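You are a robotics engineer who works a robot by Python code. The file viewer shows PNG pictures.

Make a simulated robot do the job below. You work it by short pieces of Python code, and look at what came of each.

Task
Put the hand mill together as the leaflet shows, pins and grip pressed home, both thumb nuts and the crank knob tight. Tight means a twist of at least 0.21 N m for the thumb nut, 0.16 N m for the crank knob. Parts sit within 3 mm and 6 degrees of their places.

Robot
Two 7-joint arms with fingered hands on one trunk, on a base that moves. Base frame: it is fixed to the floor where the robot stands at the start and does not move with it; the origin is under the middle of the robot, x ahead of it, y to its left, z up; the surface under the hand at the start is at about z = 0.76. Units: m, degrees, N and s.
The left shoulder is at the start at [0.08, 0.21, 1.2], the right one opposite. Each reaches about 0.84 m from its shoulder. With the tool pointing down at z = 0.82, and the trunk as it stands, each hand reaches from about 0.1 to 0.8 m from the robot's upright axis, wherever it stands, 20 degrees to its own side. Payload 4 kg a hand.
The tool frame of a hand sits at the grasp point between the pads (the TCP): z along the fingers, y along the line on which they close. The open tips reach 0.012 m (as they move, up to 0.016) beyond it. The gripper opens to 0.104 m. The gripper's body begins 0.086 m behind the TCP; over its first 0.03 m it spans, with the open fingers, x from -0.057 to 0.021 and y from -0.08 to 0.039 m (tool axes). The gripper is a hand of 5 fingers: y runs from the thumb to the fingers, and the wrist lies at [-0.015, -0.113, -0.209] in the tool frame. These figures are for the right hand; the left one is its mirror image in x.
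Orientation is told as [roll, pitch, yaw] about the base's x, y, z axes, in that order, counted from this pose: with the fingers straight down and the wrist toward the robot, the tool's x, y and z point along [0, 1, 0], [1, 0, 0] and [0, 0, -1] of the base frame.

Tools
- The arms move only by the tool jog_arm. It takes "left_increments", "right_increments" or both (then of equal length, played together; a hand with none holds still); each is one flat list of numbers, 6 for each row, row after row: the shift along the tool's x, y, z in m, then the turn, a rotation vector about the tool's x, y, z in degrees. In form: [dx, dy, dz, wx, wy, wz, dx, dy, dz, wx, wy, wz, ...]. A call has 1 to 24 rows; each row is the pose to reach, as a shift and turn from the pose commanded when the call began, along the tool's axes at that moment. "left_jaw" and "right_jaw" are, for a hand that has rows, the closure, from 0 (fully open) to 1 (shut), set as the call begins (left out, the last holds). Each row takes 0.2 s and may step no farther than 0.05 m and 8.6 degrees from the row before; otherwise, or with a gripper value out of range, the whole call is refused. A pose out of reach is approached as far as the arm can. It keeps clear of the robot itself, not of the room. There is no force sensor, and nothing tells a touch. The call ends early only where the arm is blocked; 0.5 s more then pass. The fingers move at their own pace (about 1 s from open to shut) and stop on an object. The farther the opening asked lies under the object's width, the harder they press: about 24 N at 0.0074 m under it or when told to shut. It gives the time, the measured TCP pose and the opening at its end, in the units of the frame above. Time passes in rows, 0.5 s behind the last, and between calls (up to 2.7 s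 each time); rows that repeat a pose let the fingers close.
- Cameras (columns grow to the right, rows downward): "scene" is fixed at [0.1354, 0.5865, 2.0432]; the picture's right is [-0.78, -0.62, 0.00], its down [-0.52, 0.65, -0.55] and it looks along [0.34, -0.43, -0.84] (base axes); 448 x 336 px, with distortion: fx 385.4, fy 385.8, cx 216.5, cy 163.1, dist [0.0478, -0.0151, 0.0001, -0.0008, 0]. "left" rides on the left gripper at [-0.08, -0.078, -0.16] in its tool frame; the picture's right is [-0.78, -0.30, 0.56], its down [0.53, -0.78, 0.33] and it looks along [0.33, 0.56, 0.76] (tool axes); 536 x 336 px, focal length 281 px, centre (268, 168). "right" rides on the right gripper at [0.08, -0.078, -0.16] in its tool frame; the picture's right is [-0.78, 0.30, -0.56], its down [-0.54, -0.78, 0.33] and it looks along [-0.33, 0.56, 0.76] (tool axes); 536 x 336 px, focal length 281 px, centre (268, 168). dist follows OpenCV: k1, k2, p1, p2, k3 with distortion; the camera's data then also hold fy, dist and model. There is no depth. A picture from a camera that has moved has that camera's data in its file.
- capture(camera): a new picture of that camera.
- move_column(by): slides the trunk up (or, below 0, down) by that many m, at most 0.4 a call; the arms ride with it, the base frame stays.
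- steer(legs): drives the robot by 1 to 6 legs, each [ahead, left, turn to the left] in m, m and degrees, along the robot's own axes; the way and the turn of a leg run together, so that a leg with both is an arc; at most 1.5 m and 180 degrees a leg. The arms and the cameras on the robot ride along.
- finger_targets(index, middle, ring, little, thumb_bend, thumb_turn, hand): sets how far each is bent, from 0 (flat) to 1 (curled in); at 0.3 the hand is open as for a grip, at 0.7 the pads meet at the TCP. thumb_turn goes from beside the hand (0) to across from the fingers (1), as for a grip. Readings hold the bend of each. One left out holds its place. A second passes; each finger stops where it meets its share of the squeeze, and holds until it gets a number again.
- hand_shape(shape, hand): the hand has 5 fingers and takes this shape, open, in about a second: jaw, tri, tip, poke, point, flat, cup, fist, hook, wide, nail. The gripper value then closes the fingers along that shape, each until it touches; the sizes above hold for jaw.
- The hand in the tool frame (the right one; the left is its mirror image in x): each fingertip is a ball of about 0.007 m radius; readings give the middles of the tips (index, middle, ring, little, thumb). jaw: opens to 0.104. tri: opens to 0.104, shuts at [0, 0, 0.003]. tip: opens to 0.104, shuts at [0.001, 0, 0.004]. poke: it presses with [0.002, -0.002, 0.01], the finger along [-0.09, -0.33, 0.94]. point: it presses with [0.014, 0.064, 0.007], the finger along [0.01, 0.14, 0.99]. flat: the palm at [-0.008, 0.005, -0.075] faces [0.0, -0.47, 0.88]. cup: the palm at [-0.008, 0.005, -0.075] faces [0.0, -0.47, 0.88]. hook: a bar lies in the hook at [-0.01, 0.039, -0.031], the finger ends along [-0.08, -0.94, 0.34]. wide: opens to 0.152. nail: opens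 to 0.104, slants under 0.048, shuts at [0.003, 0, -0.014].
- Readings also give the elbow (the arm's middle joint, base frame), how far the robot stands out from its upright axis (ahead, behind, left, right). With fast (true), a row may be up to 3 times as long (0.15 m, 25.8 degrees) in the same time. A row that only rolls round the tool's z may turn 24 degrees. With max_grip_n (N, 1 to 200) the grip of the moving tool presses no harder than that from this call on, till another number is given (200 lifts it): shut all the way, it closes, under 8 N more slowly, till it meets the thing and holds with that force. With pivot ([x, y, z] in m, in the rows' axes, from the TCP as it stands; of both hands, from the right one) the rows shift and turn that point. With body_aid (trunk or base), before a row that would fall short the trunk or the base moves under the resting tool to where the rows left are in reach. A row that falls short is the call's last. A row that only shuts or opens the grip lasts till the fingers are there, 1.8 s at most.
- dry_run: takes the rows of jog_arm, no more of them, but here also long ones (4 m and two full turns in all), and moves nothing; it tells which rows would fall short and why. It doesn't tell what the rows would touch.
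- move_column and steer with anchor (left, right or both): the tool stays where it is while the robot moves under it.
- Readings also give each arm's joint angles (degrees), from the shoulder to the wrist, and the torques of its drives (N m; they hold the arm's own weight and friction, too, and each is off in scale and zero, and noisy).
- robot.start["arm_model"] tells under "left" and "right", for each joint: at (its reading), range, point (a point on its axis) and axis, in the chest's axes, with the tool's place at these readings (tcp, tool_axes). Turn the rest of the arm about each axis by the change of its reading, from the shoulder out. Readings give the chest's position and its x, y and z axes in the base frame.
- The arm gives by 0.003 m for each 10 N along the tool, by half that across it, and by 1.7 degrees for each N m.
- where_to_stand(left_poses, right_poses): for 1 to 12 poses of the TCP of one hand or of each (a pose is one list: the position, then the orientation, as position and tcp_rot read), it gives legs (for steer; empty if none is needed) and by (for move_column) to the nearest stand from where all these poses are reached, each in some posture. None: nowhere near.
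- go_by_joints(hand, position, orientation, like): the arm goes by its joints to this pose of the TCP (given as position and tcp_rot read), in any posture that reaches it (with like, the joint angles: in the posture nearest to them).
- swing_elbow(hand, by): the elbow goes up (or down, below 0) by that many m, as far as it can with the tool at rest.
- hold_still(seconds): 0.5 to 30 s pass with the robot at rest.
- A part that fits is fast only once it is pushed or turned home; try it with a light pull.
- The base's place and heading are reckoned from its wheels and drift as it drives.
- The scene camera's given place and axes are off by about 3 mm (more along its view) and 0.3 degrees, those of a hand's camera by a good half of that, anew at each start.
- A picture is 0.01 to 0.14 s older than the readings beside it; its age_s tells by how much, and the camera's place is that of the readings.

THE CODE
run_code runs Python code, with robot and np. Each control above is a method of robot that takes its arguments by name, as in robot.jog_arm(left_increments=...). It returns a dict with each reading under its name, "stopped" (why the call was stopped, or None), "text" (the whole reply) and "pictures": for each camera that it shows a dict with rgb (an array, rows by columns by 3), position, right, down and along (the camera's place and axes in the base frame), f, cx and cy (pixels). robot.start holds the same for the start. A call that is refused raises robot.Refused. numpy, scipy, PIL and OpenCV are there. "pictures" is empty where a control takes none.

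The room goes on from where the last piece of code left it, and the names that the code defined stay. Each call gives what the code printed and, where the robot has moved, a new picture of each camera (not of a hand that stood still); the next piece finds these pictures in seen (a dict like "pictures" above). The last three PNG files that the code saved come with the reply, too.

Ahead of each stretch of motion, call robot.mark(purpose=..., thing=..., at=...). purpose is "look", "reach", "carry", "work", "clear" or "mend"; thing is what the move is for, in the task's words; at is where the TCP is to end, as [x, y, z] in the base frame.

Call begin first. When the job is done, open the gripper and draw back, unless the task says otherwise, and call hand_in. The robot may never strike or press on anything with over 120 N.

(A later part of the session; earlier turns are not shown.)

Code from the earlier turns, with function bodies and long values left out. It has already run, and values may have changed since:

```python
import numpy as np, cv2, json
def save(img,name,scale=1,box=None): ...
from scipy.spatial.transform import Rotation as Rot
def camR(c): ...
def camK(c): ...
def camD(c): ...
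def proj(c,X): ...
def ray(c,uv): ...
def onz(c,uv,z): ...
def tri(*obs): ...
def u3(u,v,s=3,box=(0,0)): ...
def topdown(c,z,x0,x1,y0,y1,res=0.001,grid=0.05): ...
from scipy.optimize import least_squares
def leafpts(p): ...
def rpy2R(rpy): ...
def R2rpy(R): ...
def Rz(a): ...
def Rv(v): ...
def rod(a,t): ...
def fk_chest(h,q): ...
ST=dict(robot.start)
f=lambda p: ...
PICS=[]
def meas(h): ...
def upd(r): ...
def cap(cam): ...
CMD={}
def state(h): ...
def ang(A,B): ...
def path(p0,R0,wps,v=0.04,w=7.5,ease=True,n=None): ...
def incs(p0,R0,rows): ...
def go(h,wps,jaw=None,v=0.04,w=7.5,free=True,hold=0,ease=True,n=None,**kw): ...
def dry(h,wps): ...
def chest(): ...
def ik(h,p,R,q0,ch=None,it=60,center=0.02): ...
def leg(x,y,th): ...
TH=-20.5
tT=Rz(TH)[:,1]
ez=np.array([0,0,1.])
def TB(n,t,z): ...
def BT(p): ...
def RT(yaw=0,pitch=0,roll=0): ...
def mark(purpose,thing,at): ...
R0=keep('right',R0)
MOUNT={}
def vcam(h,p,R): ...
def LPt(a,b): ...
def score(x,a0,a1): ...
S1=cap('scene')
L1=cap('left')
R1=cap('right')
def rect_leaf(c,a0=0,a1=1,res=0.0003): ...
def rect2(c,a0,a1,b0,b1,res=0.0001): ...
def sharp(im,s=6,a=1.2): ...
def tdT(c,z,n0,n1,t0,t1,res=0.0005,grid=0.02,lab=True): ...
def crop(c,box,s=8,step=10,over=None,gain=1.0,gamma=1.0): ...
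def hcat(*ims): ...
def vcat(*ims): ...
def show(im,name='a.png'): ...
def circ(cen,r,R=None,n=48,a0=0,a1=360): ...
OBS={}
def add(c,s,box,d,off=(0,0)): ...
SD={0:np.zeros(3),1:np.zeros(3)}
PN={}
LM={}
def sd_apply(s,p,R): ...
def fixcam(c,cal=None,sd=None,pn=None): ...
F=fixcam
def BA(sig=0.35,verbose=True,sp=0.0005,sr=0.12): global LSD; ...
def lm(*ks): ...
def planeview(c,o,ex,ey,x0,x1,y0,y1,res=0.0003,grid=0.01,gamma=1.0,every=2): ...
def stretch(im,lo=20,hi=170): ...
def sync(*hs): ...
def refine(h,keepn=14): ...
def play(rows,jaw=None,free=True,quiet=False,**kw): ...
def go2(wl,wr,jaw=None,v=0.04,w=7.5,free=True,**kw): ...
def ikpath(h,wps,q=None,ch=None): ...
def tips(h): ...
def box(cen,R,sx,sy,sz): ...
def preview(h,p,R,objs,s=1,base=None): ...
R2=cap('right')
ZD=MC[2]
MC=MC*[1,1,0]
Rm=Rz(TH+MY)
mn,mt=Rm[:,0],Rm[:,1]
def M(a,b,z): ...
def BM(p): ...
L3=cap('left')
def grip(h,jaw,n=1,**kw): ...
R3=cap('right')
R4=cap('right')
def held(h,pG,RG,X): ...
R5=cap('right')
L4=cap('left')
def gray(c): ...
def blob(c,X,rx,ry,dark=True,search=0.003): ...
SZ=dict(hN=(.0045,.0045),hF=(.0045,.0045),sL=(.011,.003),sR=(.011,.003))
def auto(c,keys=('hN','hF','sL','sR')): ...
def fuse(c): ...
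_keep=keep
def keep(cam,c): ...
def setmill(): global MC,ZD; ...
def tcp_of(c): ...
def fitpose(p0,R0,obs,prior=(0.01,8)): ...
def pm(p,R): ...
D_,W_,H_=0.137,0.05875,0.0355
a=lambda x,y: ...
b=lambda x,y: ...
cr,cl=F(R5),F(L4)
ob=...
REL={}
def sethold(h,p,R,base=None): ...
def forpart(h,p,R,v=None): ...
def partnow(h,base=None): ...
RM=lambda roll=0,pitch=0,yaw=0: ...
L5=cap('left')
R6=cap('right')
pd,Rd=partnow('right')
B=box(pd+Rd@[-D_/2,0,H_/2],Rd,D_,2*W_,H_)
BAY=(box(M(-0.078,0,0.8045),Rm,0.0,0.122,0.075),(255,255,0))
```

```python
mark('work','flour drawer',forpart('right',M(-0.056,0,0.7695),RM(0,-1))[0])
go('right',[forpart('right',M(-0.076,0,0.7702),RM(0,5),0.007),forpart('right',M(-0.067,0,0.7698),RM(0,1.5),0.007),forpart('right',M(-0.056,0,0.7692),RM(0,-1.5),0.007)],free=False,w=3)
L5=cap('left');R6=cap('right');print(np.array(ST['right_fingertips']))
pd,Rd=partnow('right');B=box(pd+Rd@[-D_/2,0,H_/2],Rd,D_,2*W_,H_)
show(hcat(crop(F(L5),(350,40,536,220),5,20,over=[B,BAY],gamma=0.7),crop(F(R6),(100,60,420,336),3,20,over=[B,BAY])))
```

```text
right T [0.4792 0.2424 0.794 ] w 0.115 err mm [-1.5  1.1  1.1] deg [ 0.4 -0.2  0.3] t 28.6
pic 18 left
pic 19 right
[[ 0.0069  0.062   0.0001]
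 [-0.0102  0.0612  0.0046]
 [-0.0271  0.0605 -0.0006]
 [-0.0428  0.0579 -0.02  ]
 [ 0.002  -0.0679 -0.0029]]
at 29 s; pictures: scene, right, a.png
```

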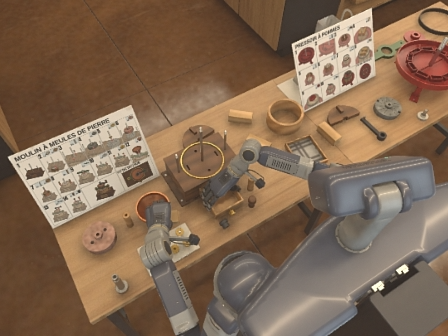

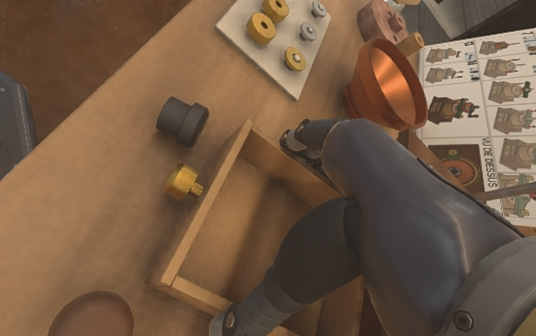

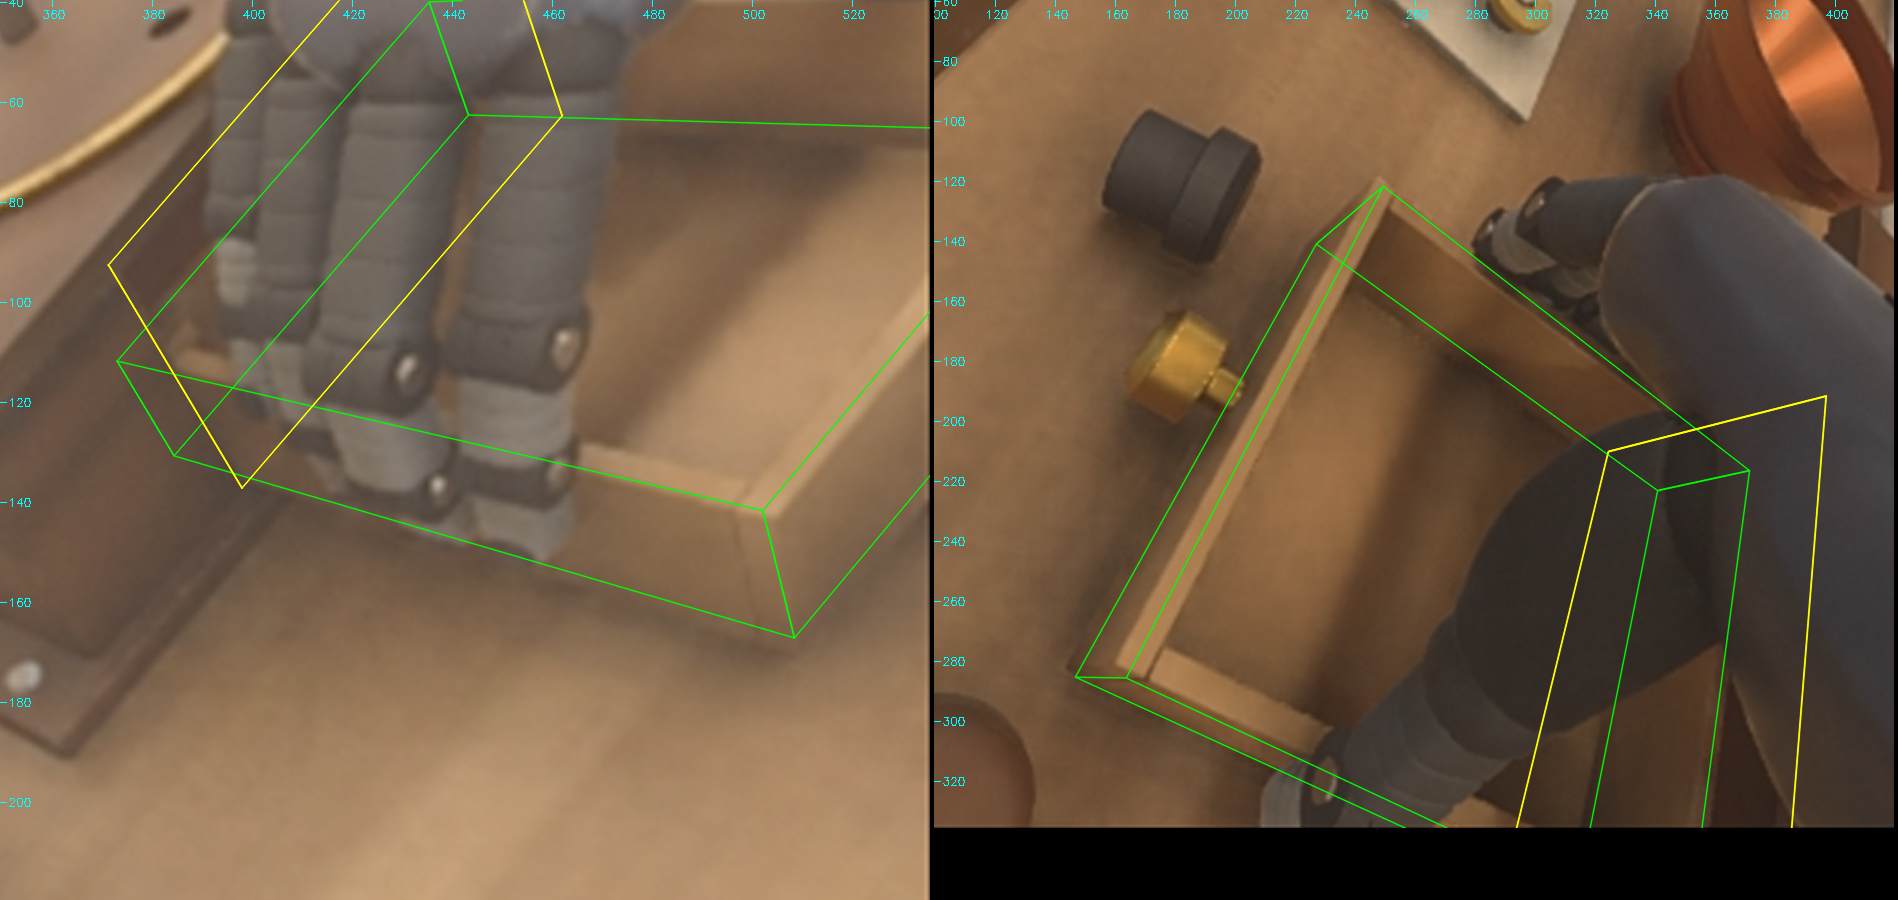

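```python
for k in('sv1','sv2','sv3','sv4'): print(k,BT(onz(F(S1),OBS[3,k],0.779)))
print(BT(onz(F(R2),u3(437,1052,4),0.779)),BT(onz(F(R2),u3(908,1156,4),0.779)))
SVy=-7.0;Rsv=Rz(TH+SVy);SVfront=LM['sv4']*[1,1,0]-Rsv[:,1]*0.0587
ps=SVfront+Rsv[:,0]*0.022+ez*0.7715;Rs=RT(90+SVy,-2)
mark('clear','flour drawer',CMD['right'][0]+ez*0.09)
grip('right',0.1)
p,R=CMD['right']
mark('reach','sieve',ps)
go('right',[(p+ez*0.05-mn*0.006,R,0.025),(p+ez*0.10-mn*0.01-mt*0.07,R),(ps+ez*0.10+tT*0.07,Rs),(ps+ez*0.05,Rs,0.03)])
R7=cap('right');L6=cap('left')
SVbox=box(SVfront+Rsv[:,0]*0.0685+ez*0.7695,Rsv,0.137,0.1175,0.019)
show(crop(F(R7),(100,60,420,336),4,20,over=[SVbox]),'a.png');show(crop(F(L6),(330,0,536,220),5,20,over=[BAY],gamma=0.7),'b.png');print(tips('right'))
```

```text
sv1 [ 0.5723 -0.107   0.779 ]
sv2 [ 0.5573 -0.2216  0.779 ]
sv3 [ 0.4263 -0.2076  0.779 ]
sv4 [ 0.4391 -0.0924  0.779 ]
[ 0.4389 -0.0923  0.779 ] [ 0.5701 -0.1087  0.779 ]
right grip w 0.1388 bend [0.2, 0.21, 0.19, 0.11, 0.0, 1.0] err [ 0.3 -0.8 -1.3] t 30.5
[[ 0.0052  0.0749 -0.008 ]
 [-0.0112  0.075  -0.0068]
 [-0.0277  0.076  -0.0108]
 [-0.0423  0.0705 -0.0286]
 [ 0.0005 -0.077  -0.0086]]
right T [ 0.4549 -0.1542  0.8216] w 0.1388 err mm [ 1.4 -1.   0.1] deg [-0.3  0.   0.2] t 34.6
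pic 20 right
pic 21 left
[[ 0.4586 -0.0795  0.8318]
 [ 0.4749 -0.0813  0.8306]
 [ 0.4914 -0.0824  0.8346]
 [ 0.506  -0.0896  0.8543]
 [ 0.4453 -0.2309  0.8279]]
at 35 s; pictures: scene, right, a.png, b.png
```

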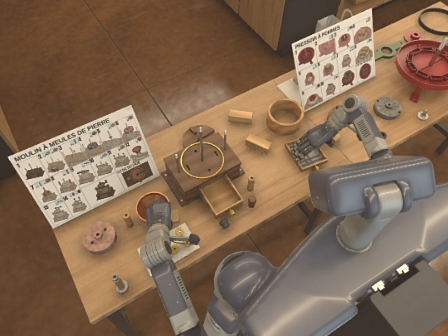

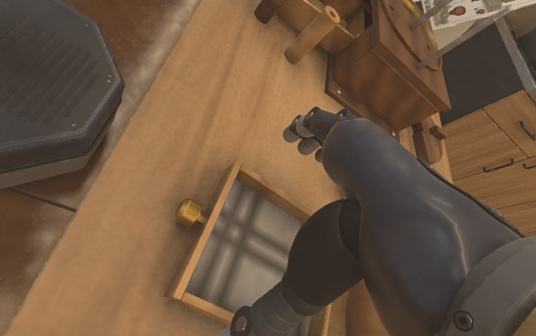

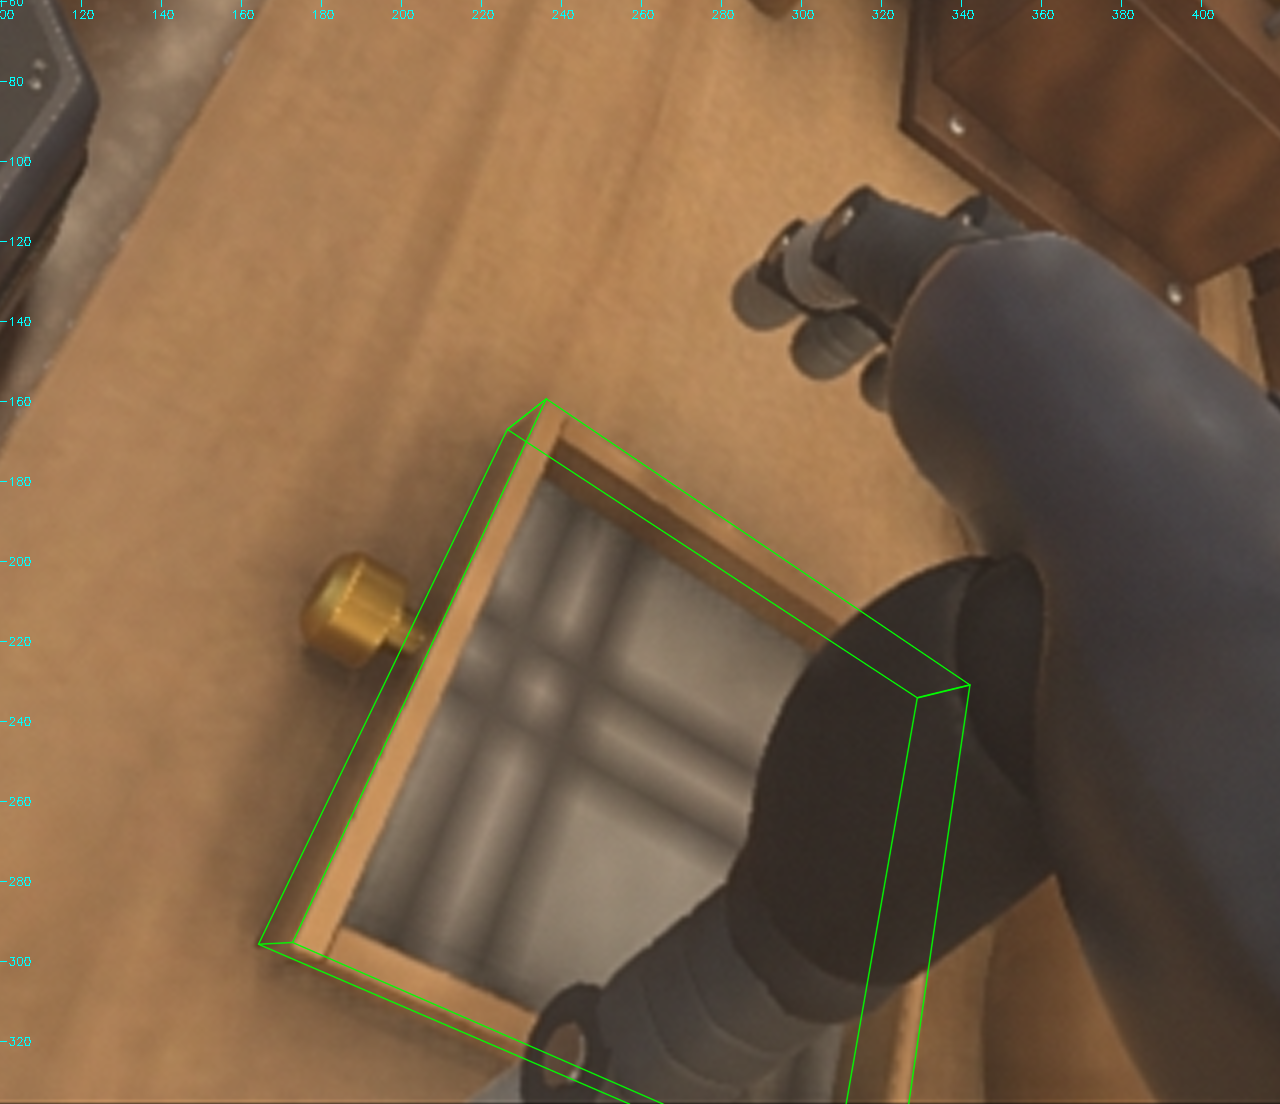

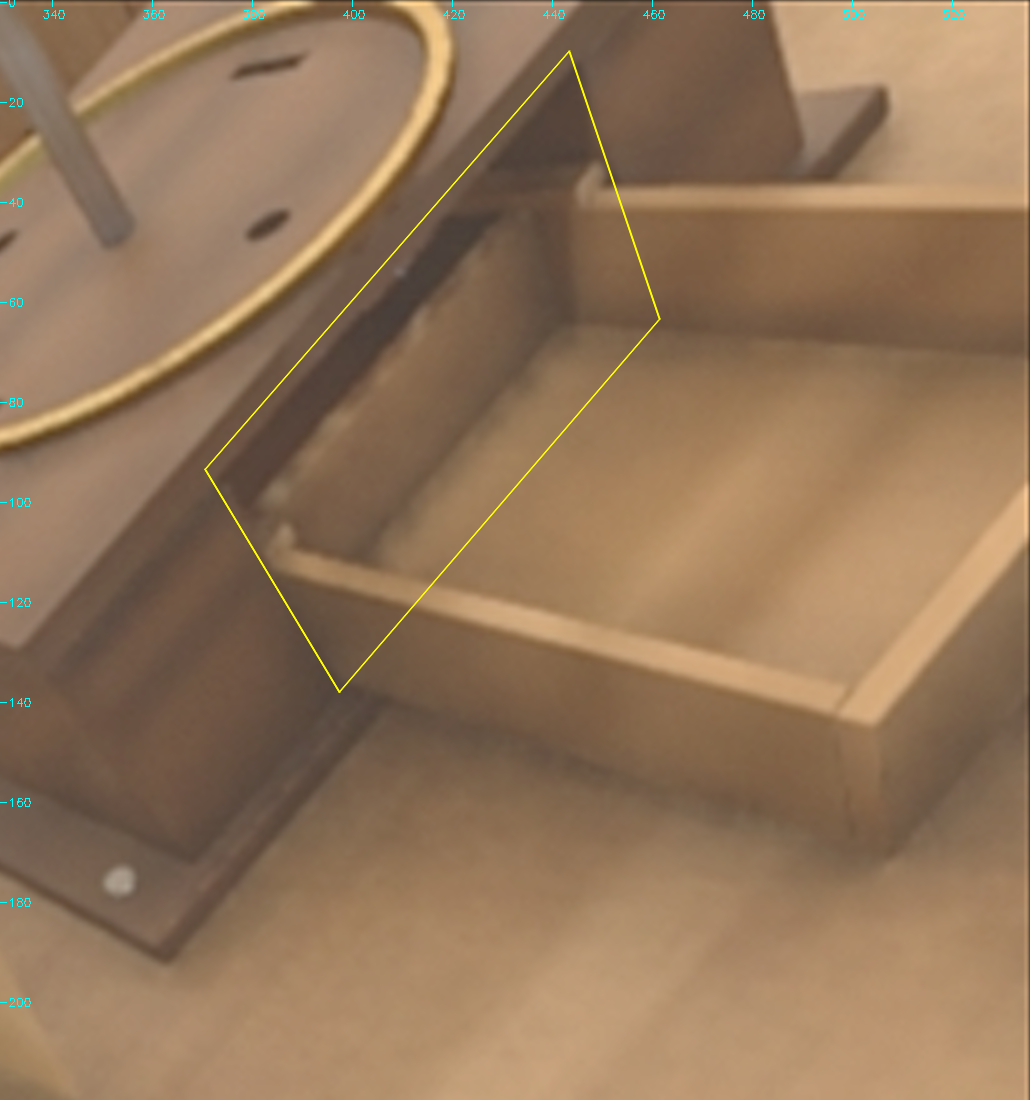

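```python
ps=ps-tT*0.0005
go('right',[(ps,Rs)],v=0.02,jaw=0.13)
grip('right',1,n=5,max_grip_n=20)
print(tips('right'))
svO=SVfront+Rsv[:,0]*0.136+ez*0.76
sethold('right',svO,Rsv)
mark('carry','sieve',forpart('right',M(-0.035,0,0.8155),RM())[0])
go('right',[(ps+ez*0.03,Rs,0.02),forpart('right',M(-0.095,-0.29,0.858),RM(0,0,-4)),forpart('right',M(-0.105,-0.06,0.862),RM()),forpart('right',M(-0.10,0,0.825),RM(),0.025)])
R8=cap('right');L7=cap('left');print(np.array(ST['right_fingertips']))
DS,HS=0.136,0.019
pd,Rd=partnow('right');B=box(pd+Rd@[-DS/2,0,HS/2],Rd,DS,2*W_,HS)
show(crop(F(R8),(100,60,420,336),4,20,over=[B]),'a.png');show(crop(F(L7),(330,0,536,200),6,20,over=[B,BAY],gamma=0.7),'b.png')
```

```text
right T [ 0.4553 -0.1543  0.7697] w 0.1319 err mm [ 1.7 -0.6 -1.8] deg [-0.2 -0.1  0.2] t 35.9
right grip w 0.1132 bend [0.26, 0.27, 0.27, 0.31, 0.38, 0.96] err [ 1.4 -2.6  0.3] t 37.7
[[ 0.0059  0.0663 -0.001 ]
 [-0.0112  0.0654  0.0009]
 [-0.0287  0.0643 -0.0021]
 [-0.043   0.058  -0.019 ]
 [ 0.002  -0.0633 -0.0013]]
[[ 0.4572 -0.0899  0.7738]
 [ 0.4741 -0.0928  0.7719]
 [ 0.4913 -0.096   0.7749]
 [ 0.5047 -0.1042  0.7917]
 [ 0.4459 -0.2191  0.7716]]
right T [0.4163 0.2404 0.8353] w 0.1138 err mm [ 0.6  2.4 -0.9] deg [-0.  -0.3 -0.2] t 41.5
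pic 22 right
pic 23 left
[[ 0.0055  0.065  -0.0012]
 [-0.0111  0.0629  0.0016]
 [-0.0277  0.0625 -0.0008]
 [-0.043   0.058  -0.019 ]
 [ 0.0008 -0.0656 -0.0008]]
at 42 s; pictures: scene, right, a.png, b.png
```

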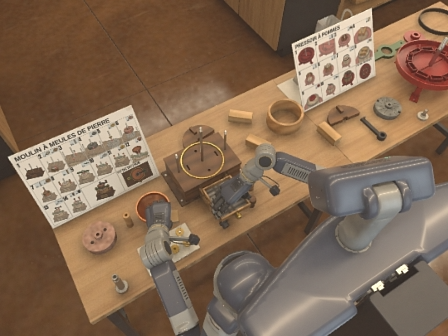

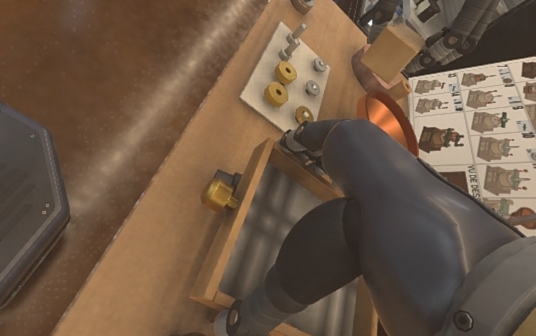

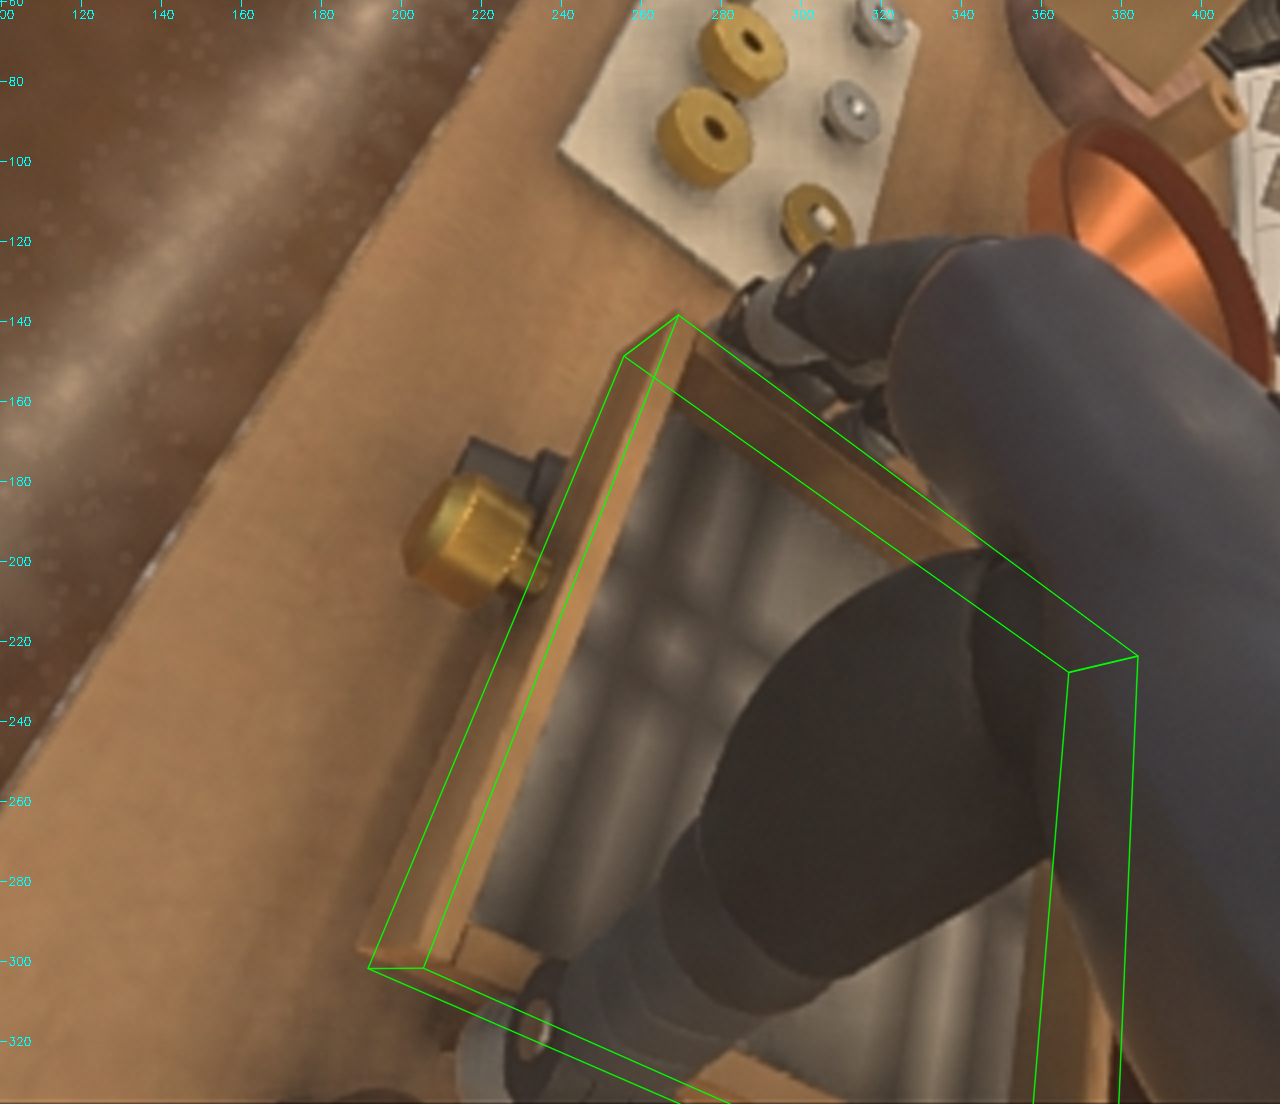

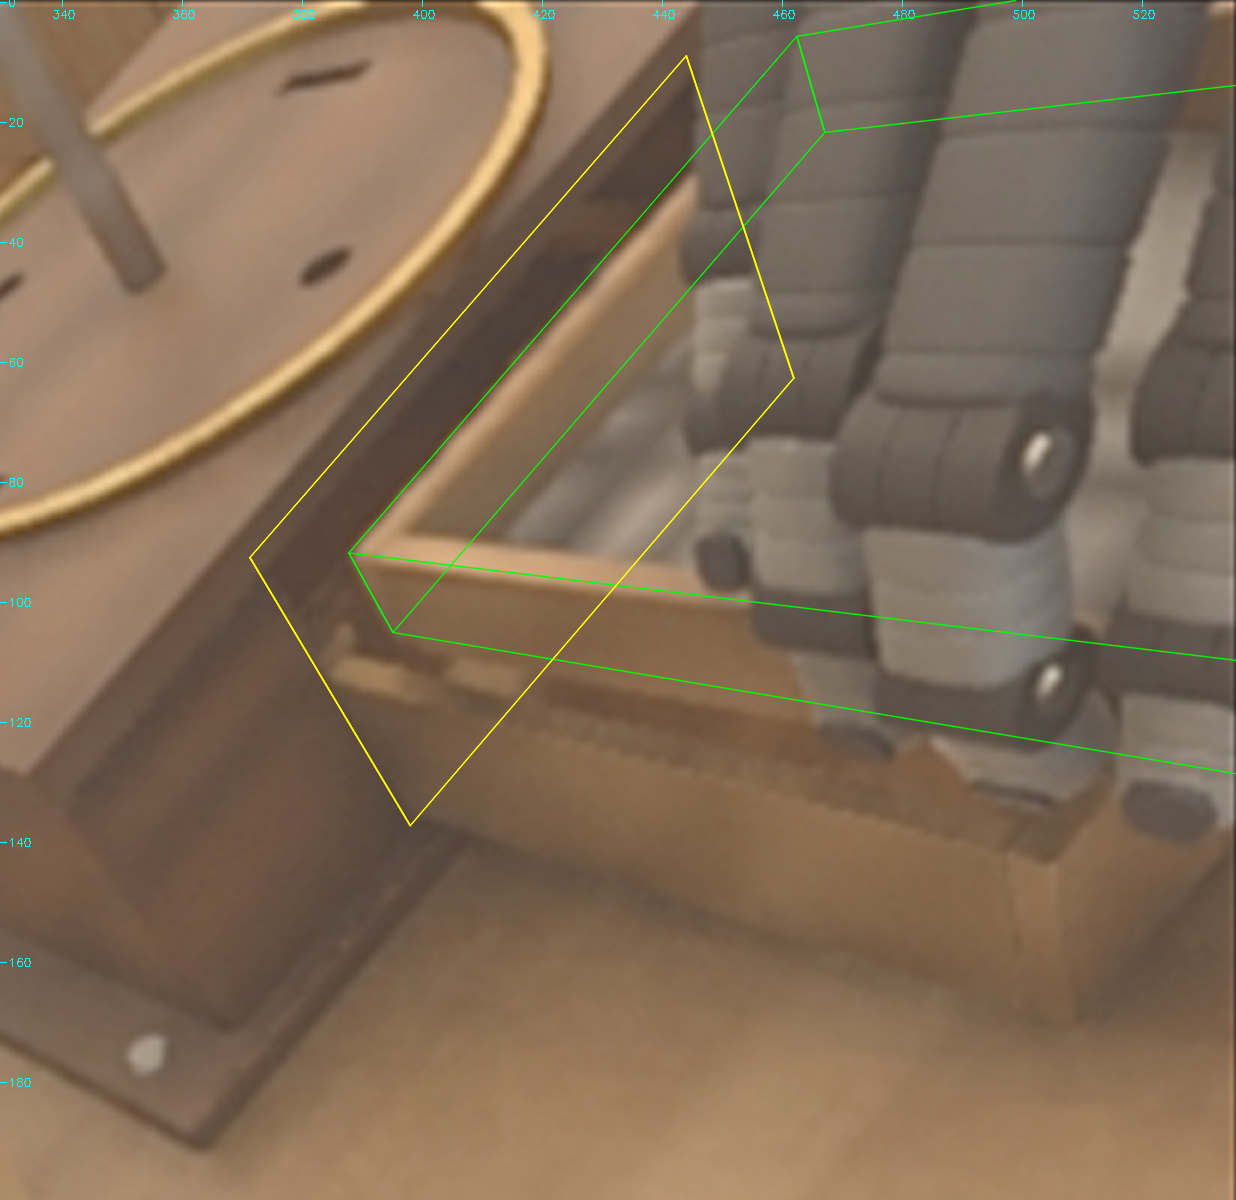

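```python
auto(L7,('hN','sL','sR'));add(L7,6,(330,0),dict(scLN=(146,1055),bLN=(203,1151)));add(R8,4,(100,60),dict(m3=(557,149),nut2=(714,127),nut1=(752,41)))
BA(sp=0.0005,sr=0.08,verbose=False)
cr,cl=F(R8),F(L7)
for HS,DS,W_ in((0.021,0.136,0.05875),(0.023,0.135,0.058),(0.025,0.134,0.0575)):
    ob=[(cr,a(679,317),(-DS,W_,HS)),(cr,a(420,955),(-DS,-W_,HS)),(cr,a(354,950),(-DS,-W_,0)),(cr,a(615,352),(-DS,W_,0)),
     (cr,a(698,343),(-DS,W_-.0058,HS),(0,W_-.0058,HS)),(cr,a(975,545),(-DS,W_-.0058,HS),(0,W_-.0058,HS)),
     (cr,a(468,925),(-DS,-W_+.0058,HS),(0,-W_+.0058,HS)),(cr,a(735,1047),(-DS,-W_+.0058,HS),(0,-W_+.0058,HS)),
     (cr,a(1111,1040),(0,W_,HS),(0,-W_,HS)),
     (cl,b(352,553),(0,W_,HS)),(cl,b(750,606),(-DS,W_,HS),(0,W_,HS)),(cl,b(800,712),(-DS,W_,0),(0,W_,0)),(cl,b(460,658),(-DS,W_,0),(0,W_,0)),(cl,b(694,174),(0,W_,HS),(0,-W_,HS))]
    p1,R1_=fitpose(pd,Rd,ob);pm(p1,R1_)
```

```text
23 hN [383.6  44. ] off mm [0.  0.2 0. ] contrast 67 area 0.80 was None
23 sL [323.8  80.1] off mm [-0.3  0.2  0. ] contrast 70 area 0.83 was None
23 sR [383.2  12.4] off mm [0.2 0.4 0. ] contrast 63 area 0.86 was None
 big 2 bLN [-0.1  0.9]
rms px 0.2126856185545738 prior rms 0.3901268999131576
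res [ 0.1 -2.7 -1.  -0.2  0.8  0.8  1.2 -0.4 -1.2 -1.8  0.2 -0.7  0.4 -0.6
  0.6 -0.   0.7 -0.2  0.5]
M [-0.1006  0.0013  0.8221] rpy [ 1.   0.1 -0.2]
res [ 0.2 -2.3 -0.3  0.   0.8  0.1  0.1  0.7 -1.5 -1.3  0.3  0.4 -0.2 -0.2
 -0.4 -1.8  1.1  0.5  0. ]
M [-0.1012  0.0025  0.8204] rpy [ 2.1 -0.   0.4]
res [ 0.5 -2.   0.4  0.1  0.6 -0.3 -0.9  1.7 -1.6 -1.   0.5  1.  -0.5  0.3
 -1.3 -3.2  1.6  1.1 -0.3]
M [-0.1019  0.0033  0.8189] rpy [ 2.8 -0.2  0.7]
at 42 s; pictures: none, as the robot has not moved
```

```python
HS,DS,W_=0.022,0.136,0.0585
sethold('right',M(-0.101,0.0015,0.8213),RM(1.5,0,0))
mark('work','sieve',forpart('right',M(-0.028,0,0.8165),RM())[0])
go('right',[forpart('right',M(-0.088,0,0.8168),RM(),0.01),forpart('right',M(-0.068,0,0.8165),RM(),0.008)],free=False)
L8=cap('left');pd,Rd=partnow('right');B=box(pd+Rd@[-DS/2,0,HS/2],Rd,DS,2*W_,HS)
show(crop(F(L8),(330,0,536,200),6,20,over=[B,BAY],gamma=0.7),'b.png');print(np.array(ST['right_fingertips']))
```

```text
right T [0.4494 0.2394 0.8308] w 0.1138 err mm [ 0.5  1.8 -0.5] deg [-0.1 -0.3  0.1] t 43.0
pic 24 left
[[ 0.0055  0.065  -0.0012]
 [-0.0111  0.0629  0.0016]
 [-0.0269  0.0632 -0.0019]
 [-0.043   0.058  -0.019 ]
 [ 0.0008 -0.0656 -0.0008]]
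at 43 s; pictures: scene, right, b.png
```

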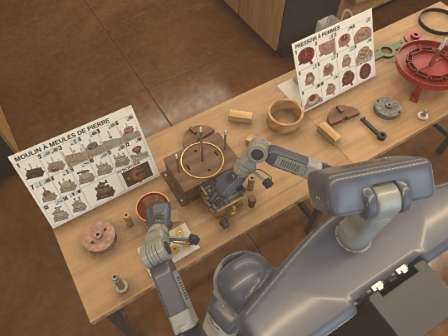

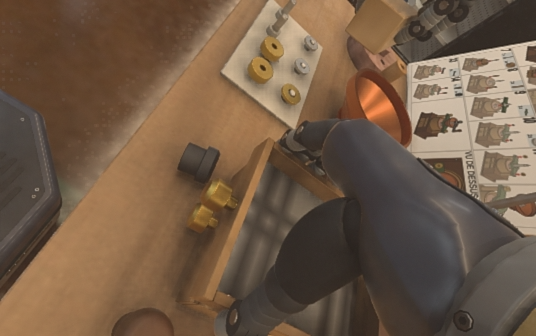

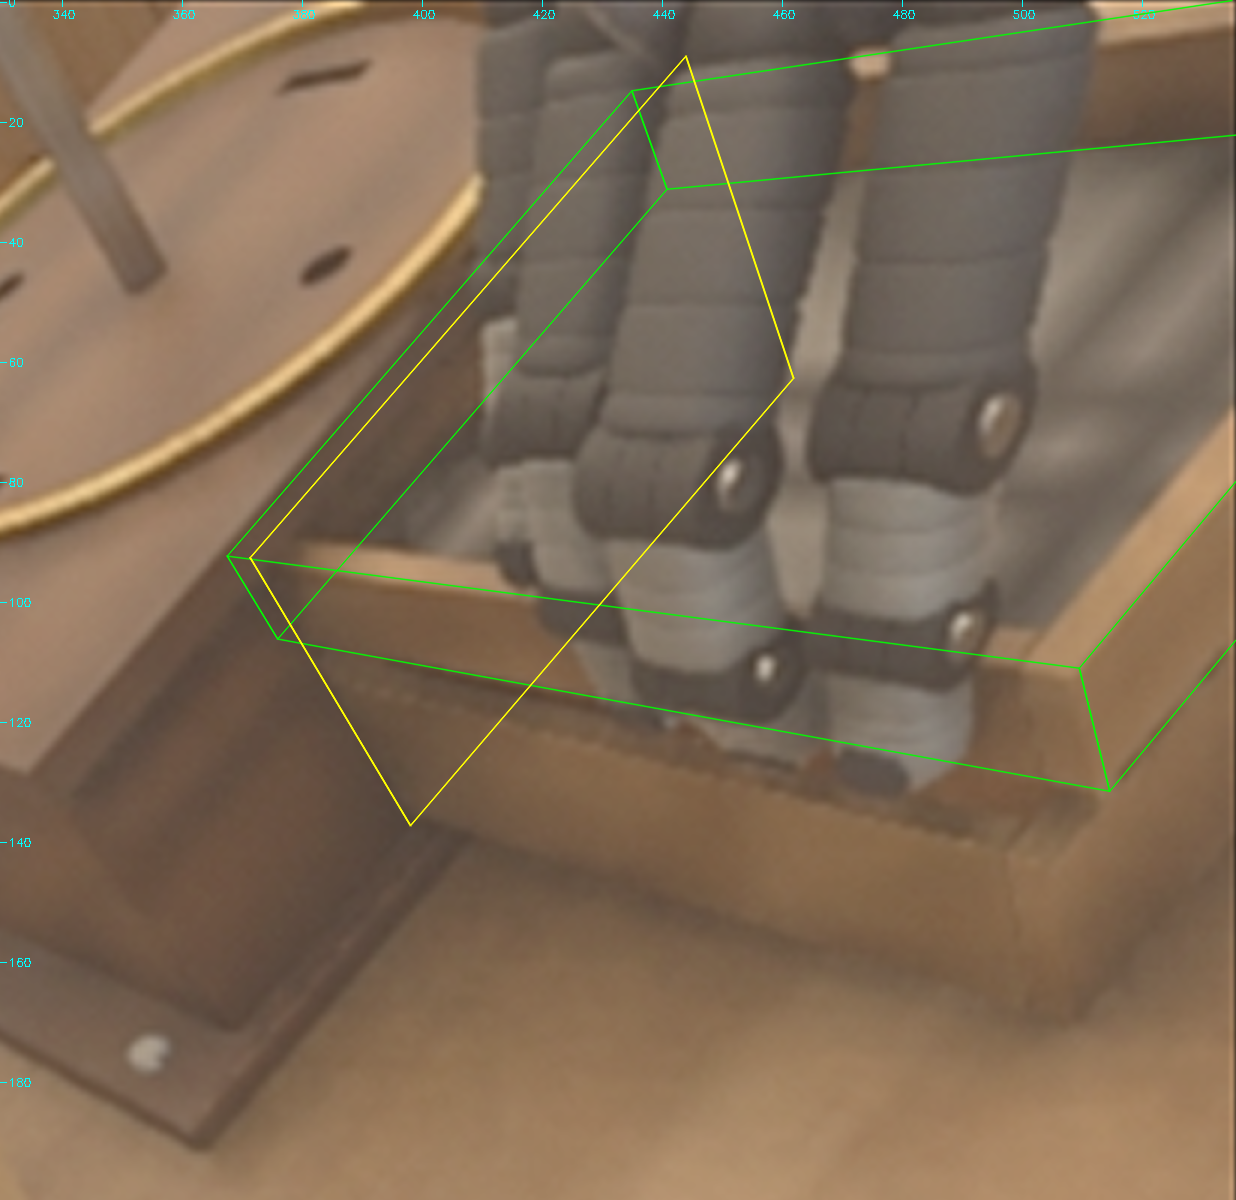

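```python
go('right',[forpart('right',M(-0.040,0,0.816),RM(),0.012),forpart('right',M(-0.028,0,0.817),RM(0,-3),0.008)],free=False,w=3)
mark('clear','sieve',CMD['right'][0]+ez*0.05)
grip('right',0.12)
p,R=CMD['right']
go('right',[(p+ez*0.02-mn*0.006,R,0.02),(p+ez*0.055-mn*0.035,R)])
L8=cap('left');R9=cap('right')
Rp=RT(15,-32)
wp=[(M(-0.215,0,0.86),RT(40,-20)),(M(-0.21,0,0.818),Rp),(M(-0.112,0,0.825),Rp),(M(-0.235,0,0.80),Rp),(M(-0.235,0,0.783),Rp),(M(-0.112,0,0.786),Rp)]
dry('right',wp);ikpath('right',wp)
show(hcat(crop(F(L8),(330,0,536,200),5,20,over=[BAY],gamma=0.7),crop(F(R9),(100,100,360,336),4,20)))
```

```text
right T [0.4864 0.239  0.8259] w 0.1133 err mm [-1.9  1.  -0. ] deg [ 0.3 -0.   0.3] t 44.3
right grip w 0.1337 bend [0.21, 0.22, 0.2, 0.12, 0.0, 1.0] err [ 0.7 -0.2  0.9] t 45.6
[[ 0.006   0.0741 -0.0073]
 [-0.0109  0.0737 -0.0056]
 [-0.0269  0.075  -0.0084]
 [-0.043   0.0695 -0.0291]
 [ 0.0003 -0.0735 -0.0077]]
right T [0.4534 0.2361 0.8804] w 0.1337 err mm [ 0.1 -1.5 -0.5] deg [ 0.1 -0.4 -0.3] t 46.8
pic 25 left
pic 26 right
every row is in reach
right fingertips at the last pose, as now bent (base frame): [[0.627, 0.044, 0.831], [0.626, 0.027, 0.83], [0.624, 0.011, 0.833], [0.606, -0.004, 0.847], [0.502, 0.049, 0.752]]
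right [0.4142 0.2385 0.86  ] [ 44. -15. -60. 115.  14. -56. -33.] err 0.0 0.0 elbow [0.01 0.06 0.91]
right [0.4192 0.2385 0.818 ] [ 41. -38. -52. 104. -10. -11. -20.] err 0.0 0.0 elbow [-0.07  0.12  0.97]
right [0.5172 0.2397 0.825 ] [ 69. -21. -83.  93. -19. -22.  -2.] err 0.0 0.0 elbow [0.03 0.1  0.92]
right [0.3942 0.2383 0.8   ] [ 31. -38. -46. 103. -36.  -7.   9.] err 0.0 0.0 elbow [-0.09  0.1   0.97]
right [0.3942 0.2383 0.783 ] [ 32. -37. -45.  99. -41.  -4.  14.] err 0.0 0.0 elbow [-0.09  0.1   0.97]
right [0.5172 0.2397 0.786 ] [ 28.   2. -64.  86. -46. -27.  52.] err 0.0 0.0 elbow [ 0.08 -0.01  0.9 ]
at 47 s; pictures: scene, right
```

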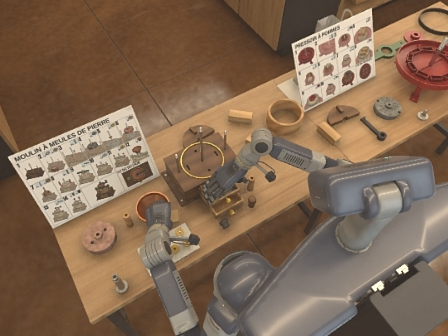

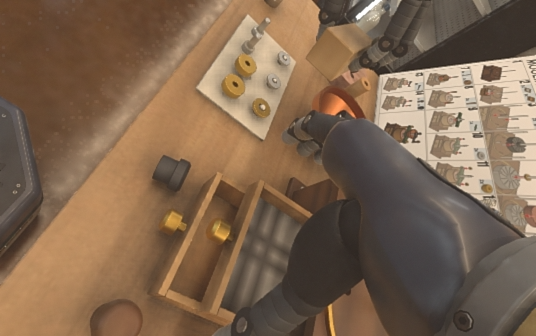

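```python
show(hcat(crop(F(L8),(330,0,536,200),5,20,over=[BAY],gamma=0.7),crop(F(R9),(100,100,360,336),4,20)),'c.png')
```

```text
at 47 s; pictures: none, as the robot has not moved
```

View /workdir/runs/start0/c.png

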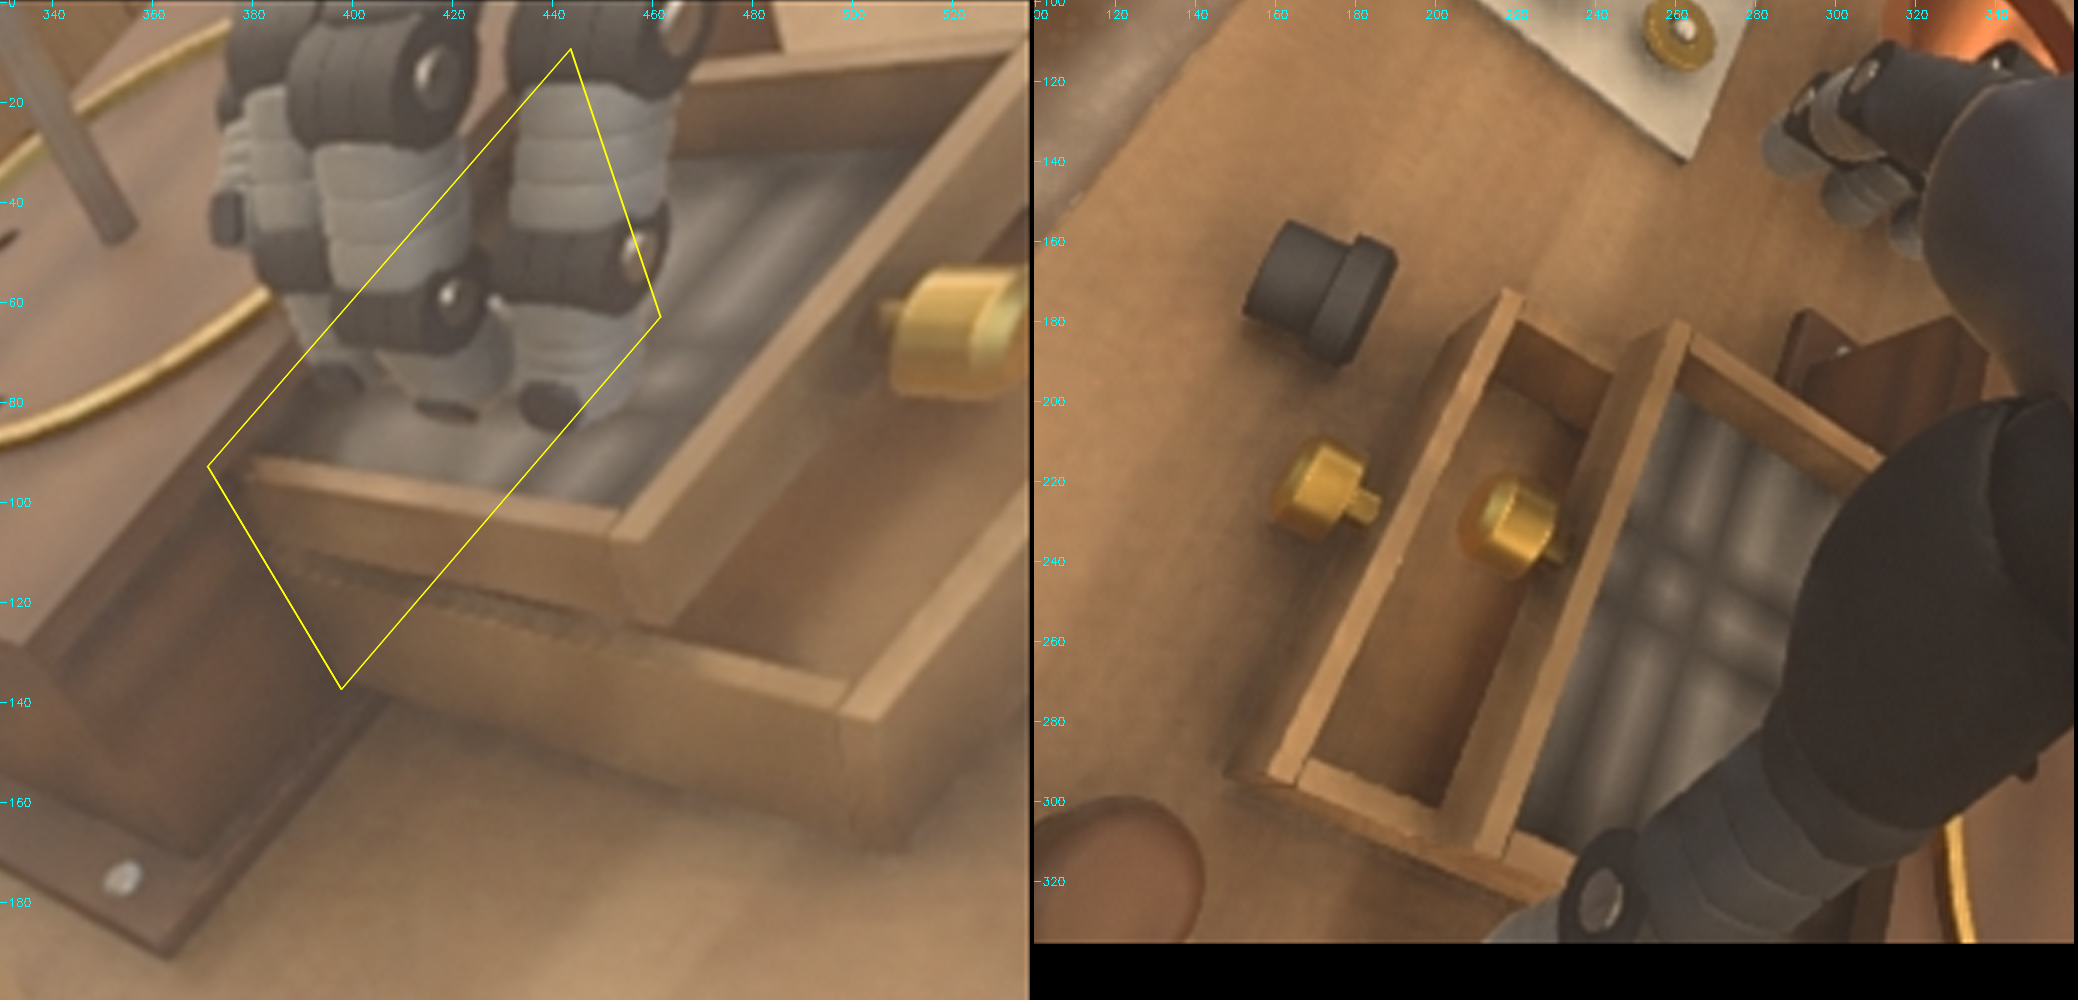

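```python
cl,cr=F(L8),F(R9);la=lambda x,y:u3(x,y,5,(330,0));ra=lambda x,y:u3(x-1034,y,4,(100,100))
for nm,u,v in(('sieve FL',(641,542),(1675,320)),('flour FL',(879,722),(1507,288)),('sieve knob mid',(965,335),(1509,526))):
    X,e=tri((cl,la(*u)),(cr,ra(*v)));print(nm,BM(X),e)
def onplane(c,uv,o,n): d=ray(c,uv);return c['position']+d*((o-c['position'])@n)/(d@n)
for nm,v in(('flour knob mid',(1319,488)),('flour stem root',(1375,510)),('sieve knob mid',(1509,526)),('sieve stem root',(1562,553))):
    print(nm,BM(onplane(cr,ra(*v),MC,mt)))
print('black knob',BM(onz(cr,ra(1352,300),0.775)),BM(onz(cr,ra(1268,270),0.773)))
Rp=RT(35,-28)
wp=[(M(-0.215,0,0.86),RT(50,-20)),(M(-0.21,0,0.818),Rp),(M(-0.112,0,0.825),Rp),(M(-0.235,0,0.80),Rp),(M(-0.235,0,0.783),Rp),(M(-0.112,0,0.786),Rp)]
ikpath('right',wp)
```

```text
sieve FL [-0.1651  0.0565  0.8317] [[-0.3, -0.1], [-0.2, -0.0]]
flour FL [-0.195   0.0581  0.798 ] [[-0.4, -0.1], [-0.3, -0.1]]
sieve knob mid [-0.178  -0.0021  0.8199] [[0.1, 0.0], [0.1, 0.0]]
flour knob mid [-0.2064 -0.      0.7742]
flour stem root [-0.1939  0.      0.7798]
sieve knob mid [-0.1756  0.      0.814 ]
sieve stem root [-0.1624  0.      0.8159]
black knob [-0.2218  0.0441  0.775 ] [-0.2421  0.04    0.773 ]
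right [0.4142 0.2385 0.86  ] [ 57. -12. -69. 112.  27. -65. -45.] err 0.0 0.0 elbow [0.03 0.06 0.91]
right [0.4192 0.2385 0.818 ] [ 47. -30. -50. 107.  31. -40. -62.] err 0.0 0.0 elbow [-0.04  0.12  0.95]
right [0.5172 0.2397 0.825 ] [ 39.   8. -66.  93.  20. -32. -14.] err 0.0 0.0 elbow [ 0.1  -0.03  0.9 ]
right [0.3942 0.2383 0.8   ] [ 19. -25. -34. 107.  29. -29. -48.] err 0.0 0.0 elbow [-0.05  0.04  0.94]
right [0.3942 0.2383 0.783 ] [ 16. -24. -32. 103.  32. -26. -50.] err 0.0 0.0 elbow [-0.05  0.04  0.93]
right [0.5172 0.2397 0.786 ] [ 14.   3. -37.  87.  27. -27. -28.] err 0.0 0.0 elbow [ 0.09 -0.    0.9 ]
at 47 s; pictures: none, as the robot has not moved
```

```python
Rp=RT(22,-28)
mark('work','sieve',M(-0.108,0,0.826))
upd(robot.hand_shape(shape='poke',hand='right'));ball=np.array(ST['right_fingertips'][0]);print(np.array(ST['right_fingertips']))
PB=lambda a,b,z,v=0.04,R=Rp:(M(a,b,z)-R@ball,R,v)
go('right',[PB(-0.205,0,0.865,R=RT(50,-18)),PB(-0.208,-0.001,0.832),PB(-0.202,-0.002,0.8185,0.015)])
state('right');print(tips('right'))
go('right',[PB(-0.188,-0.002,0.8185,0.008),PB(-0.150,-0.001,0.8235,0.012),PB(-0.112,0,0.824,0.012)],free=False)
L9=cap('left');R10=cap('right');state('right');print(tips('right'))
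show(hcat(crop(F(L9),(330,0,536,200),5,20,over=[BAY],gamma=0.7),crop(F(R10),(200,100,400,336),4,20,gamma=0.7)))
```

```text
[[ 0.002   0.0054  0.0051]
 [-0.0091 -0.0035 -0.0451]
 [-0.0251 -0.006  -0.0505]
 [-0.0391 -0.0085 -0.0573]
 [ 0.0098  0.0009 -0.0391]]
right T [0.4211 0.2329 0.8199] w 0.0001 err mm [-0.3  0.8 -0.6] deg [-0.1 -0.3  0. ] t 51.9
right t 51.9 pos [0.476  0.0707 0.8199] rpy [-0.2, -28.2, 1.6] w 0.0001 q [29.3, -27.6, -46.8, 107.9, -4.5, -23.9, -17.0] bend [0.71, 0.93, 0.95, 0.96, 1.0, 1.0]
[[0.4231 0.2358 0.8175]
 [0.4007 0.2148 0.8588]
 [0.3996 0.1966 0.8656]
 [0.4011 0.1851 0.8699]
 [0.3989 0.2301 0.8547]]
right T [0.5116 0.2355 0.8254] w 0.0001 err mm [ 0.3  0.4 -0.6] deg [-0.1 -0.3  0. ] t 54.3
pic 27 left
pic 28 right
right t 54.3 pos [0.5617 0.0414 0.8254] rpy [-0.2, -28.2, 1.6] w 0.0001 q [52.0, 3.8, -84.2, 96.7, -14.9, -33.6, 20.3] bend [0.71, 0.93, 0.95, 0.96, 1.0, 1.0]
[[0.5117 0.2384 0.8226]
 [0.4912 0.2173 0.8643]
 [0.4901 0.1991 0.8711]
 [0.4916 0.1877 0.8754]
 [0.4894 0.2327 0.8602]]
at 54 s; pictures: scene, right, a.png
```

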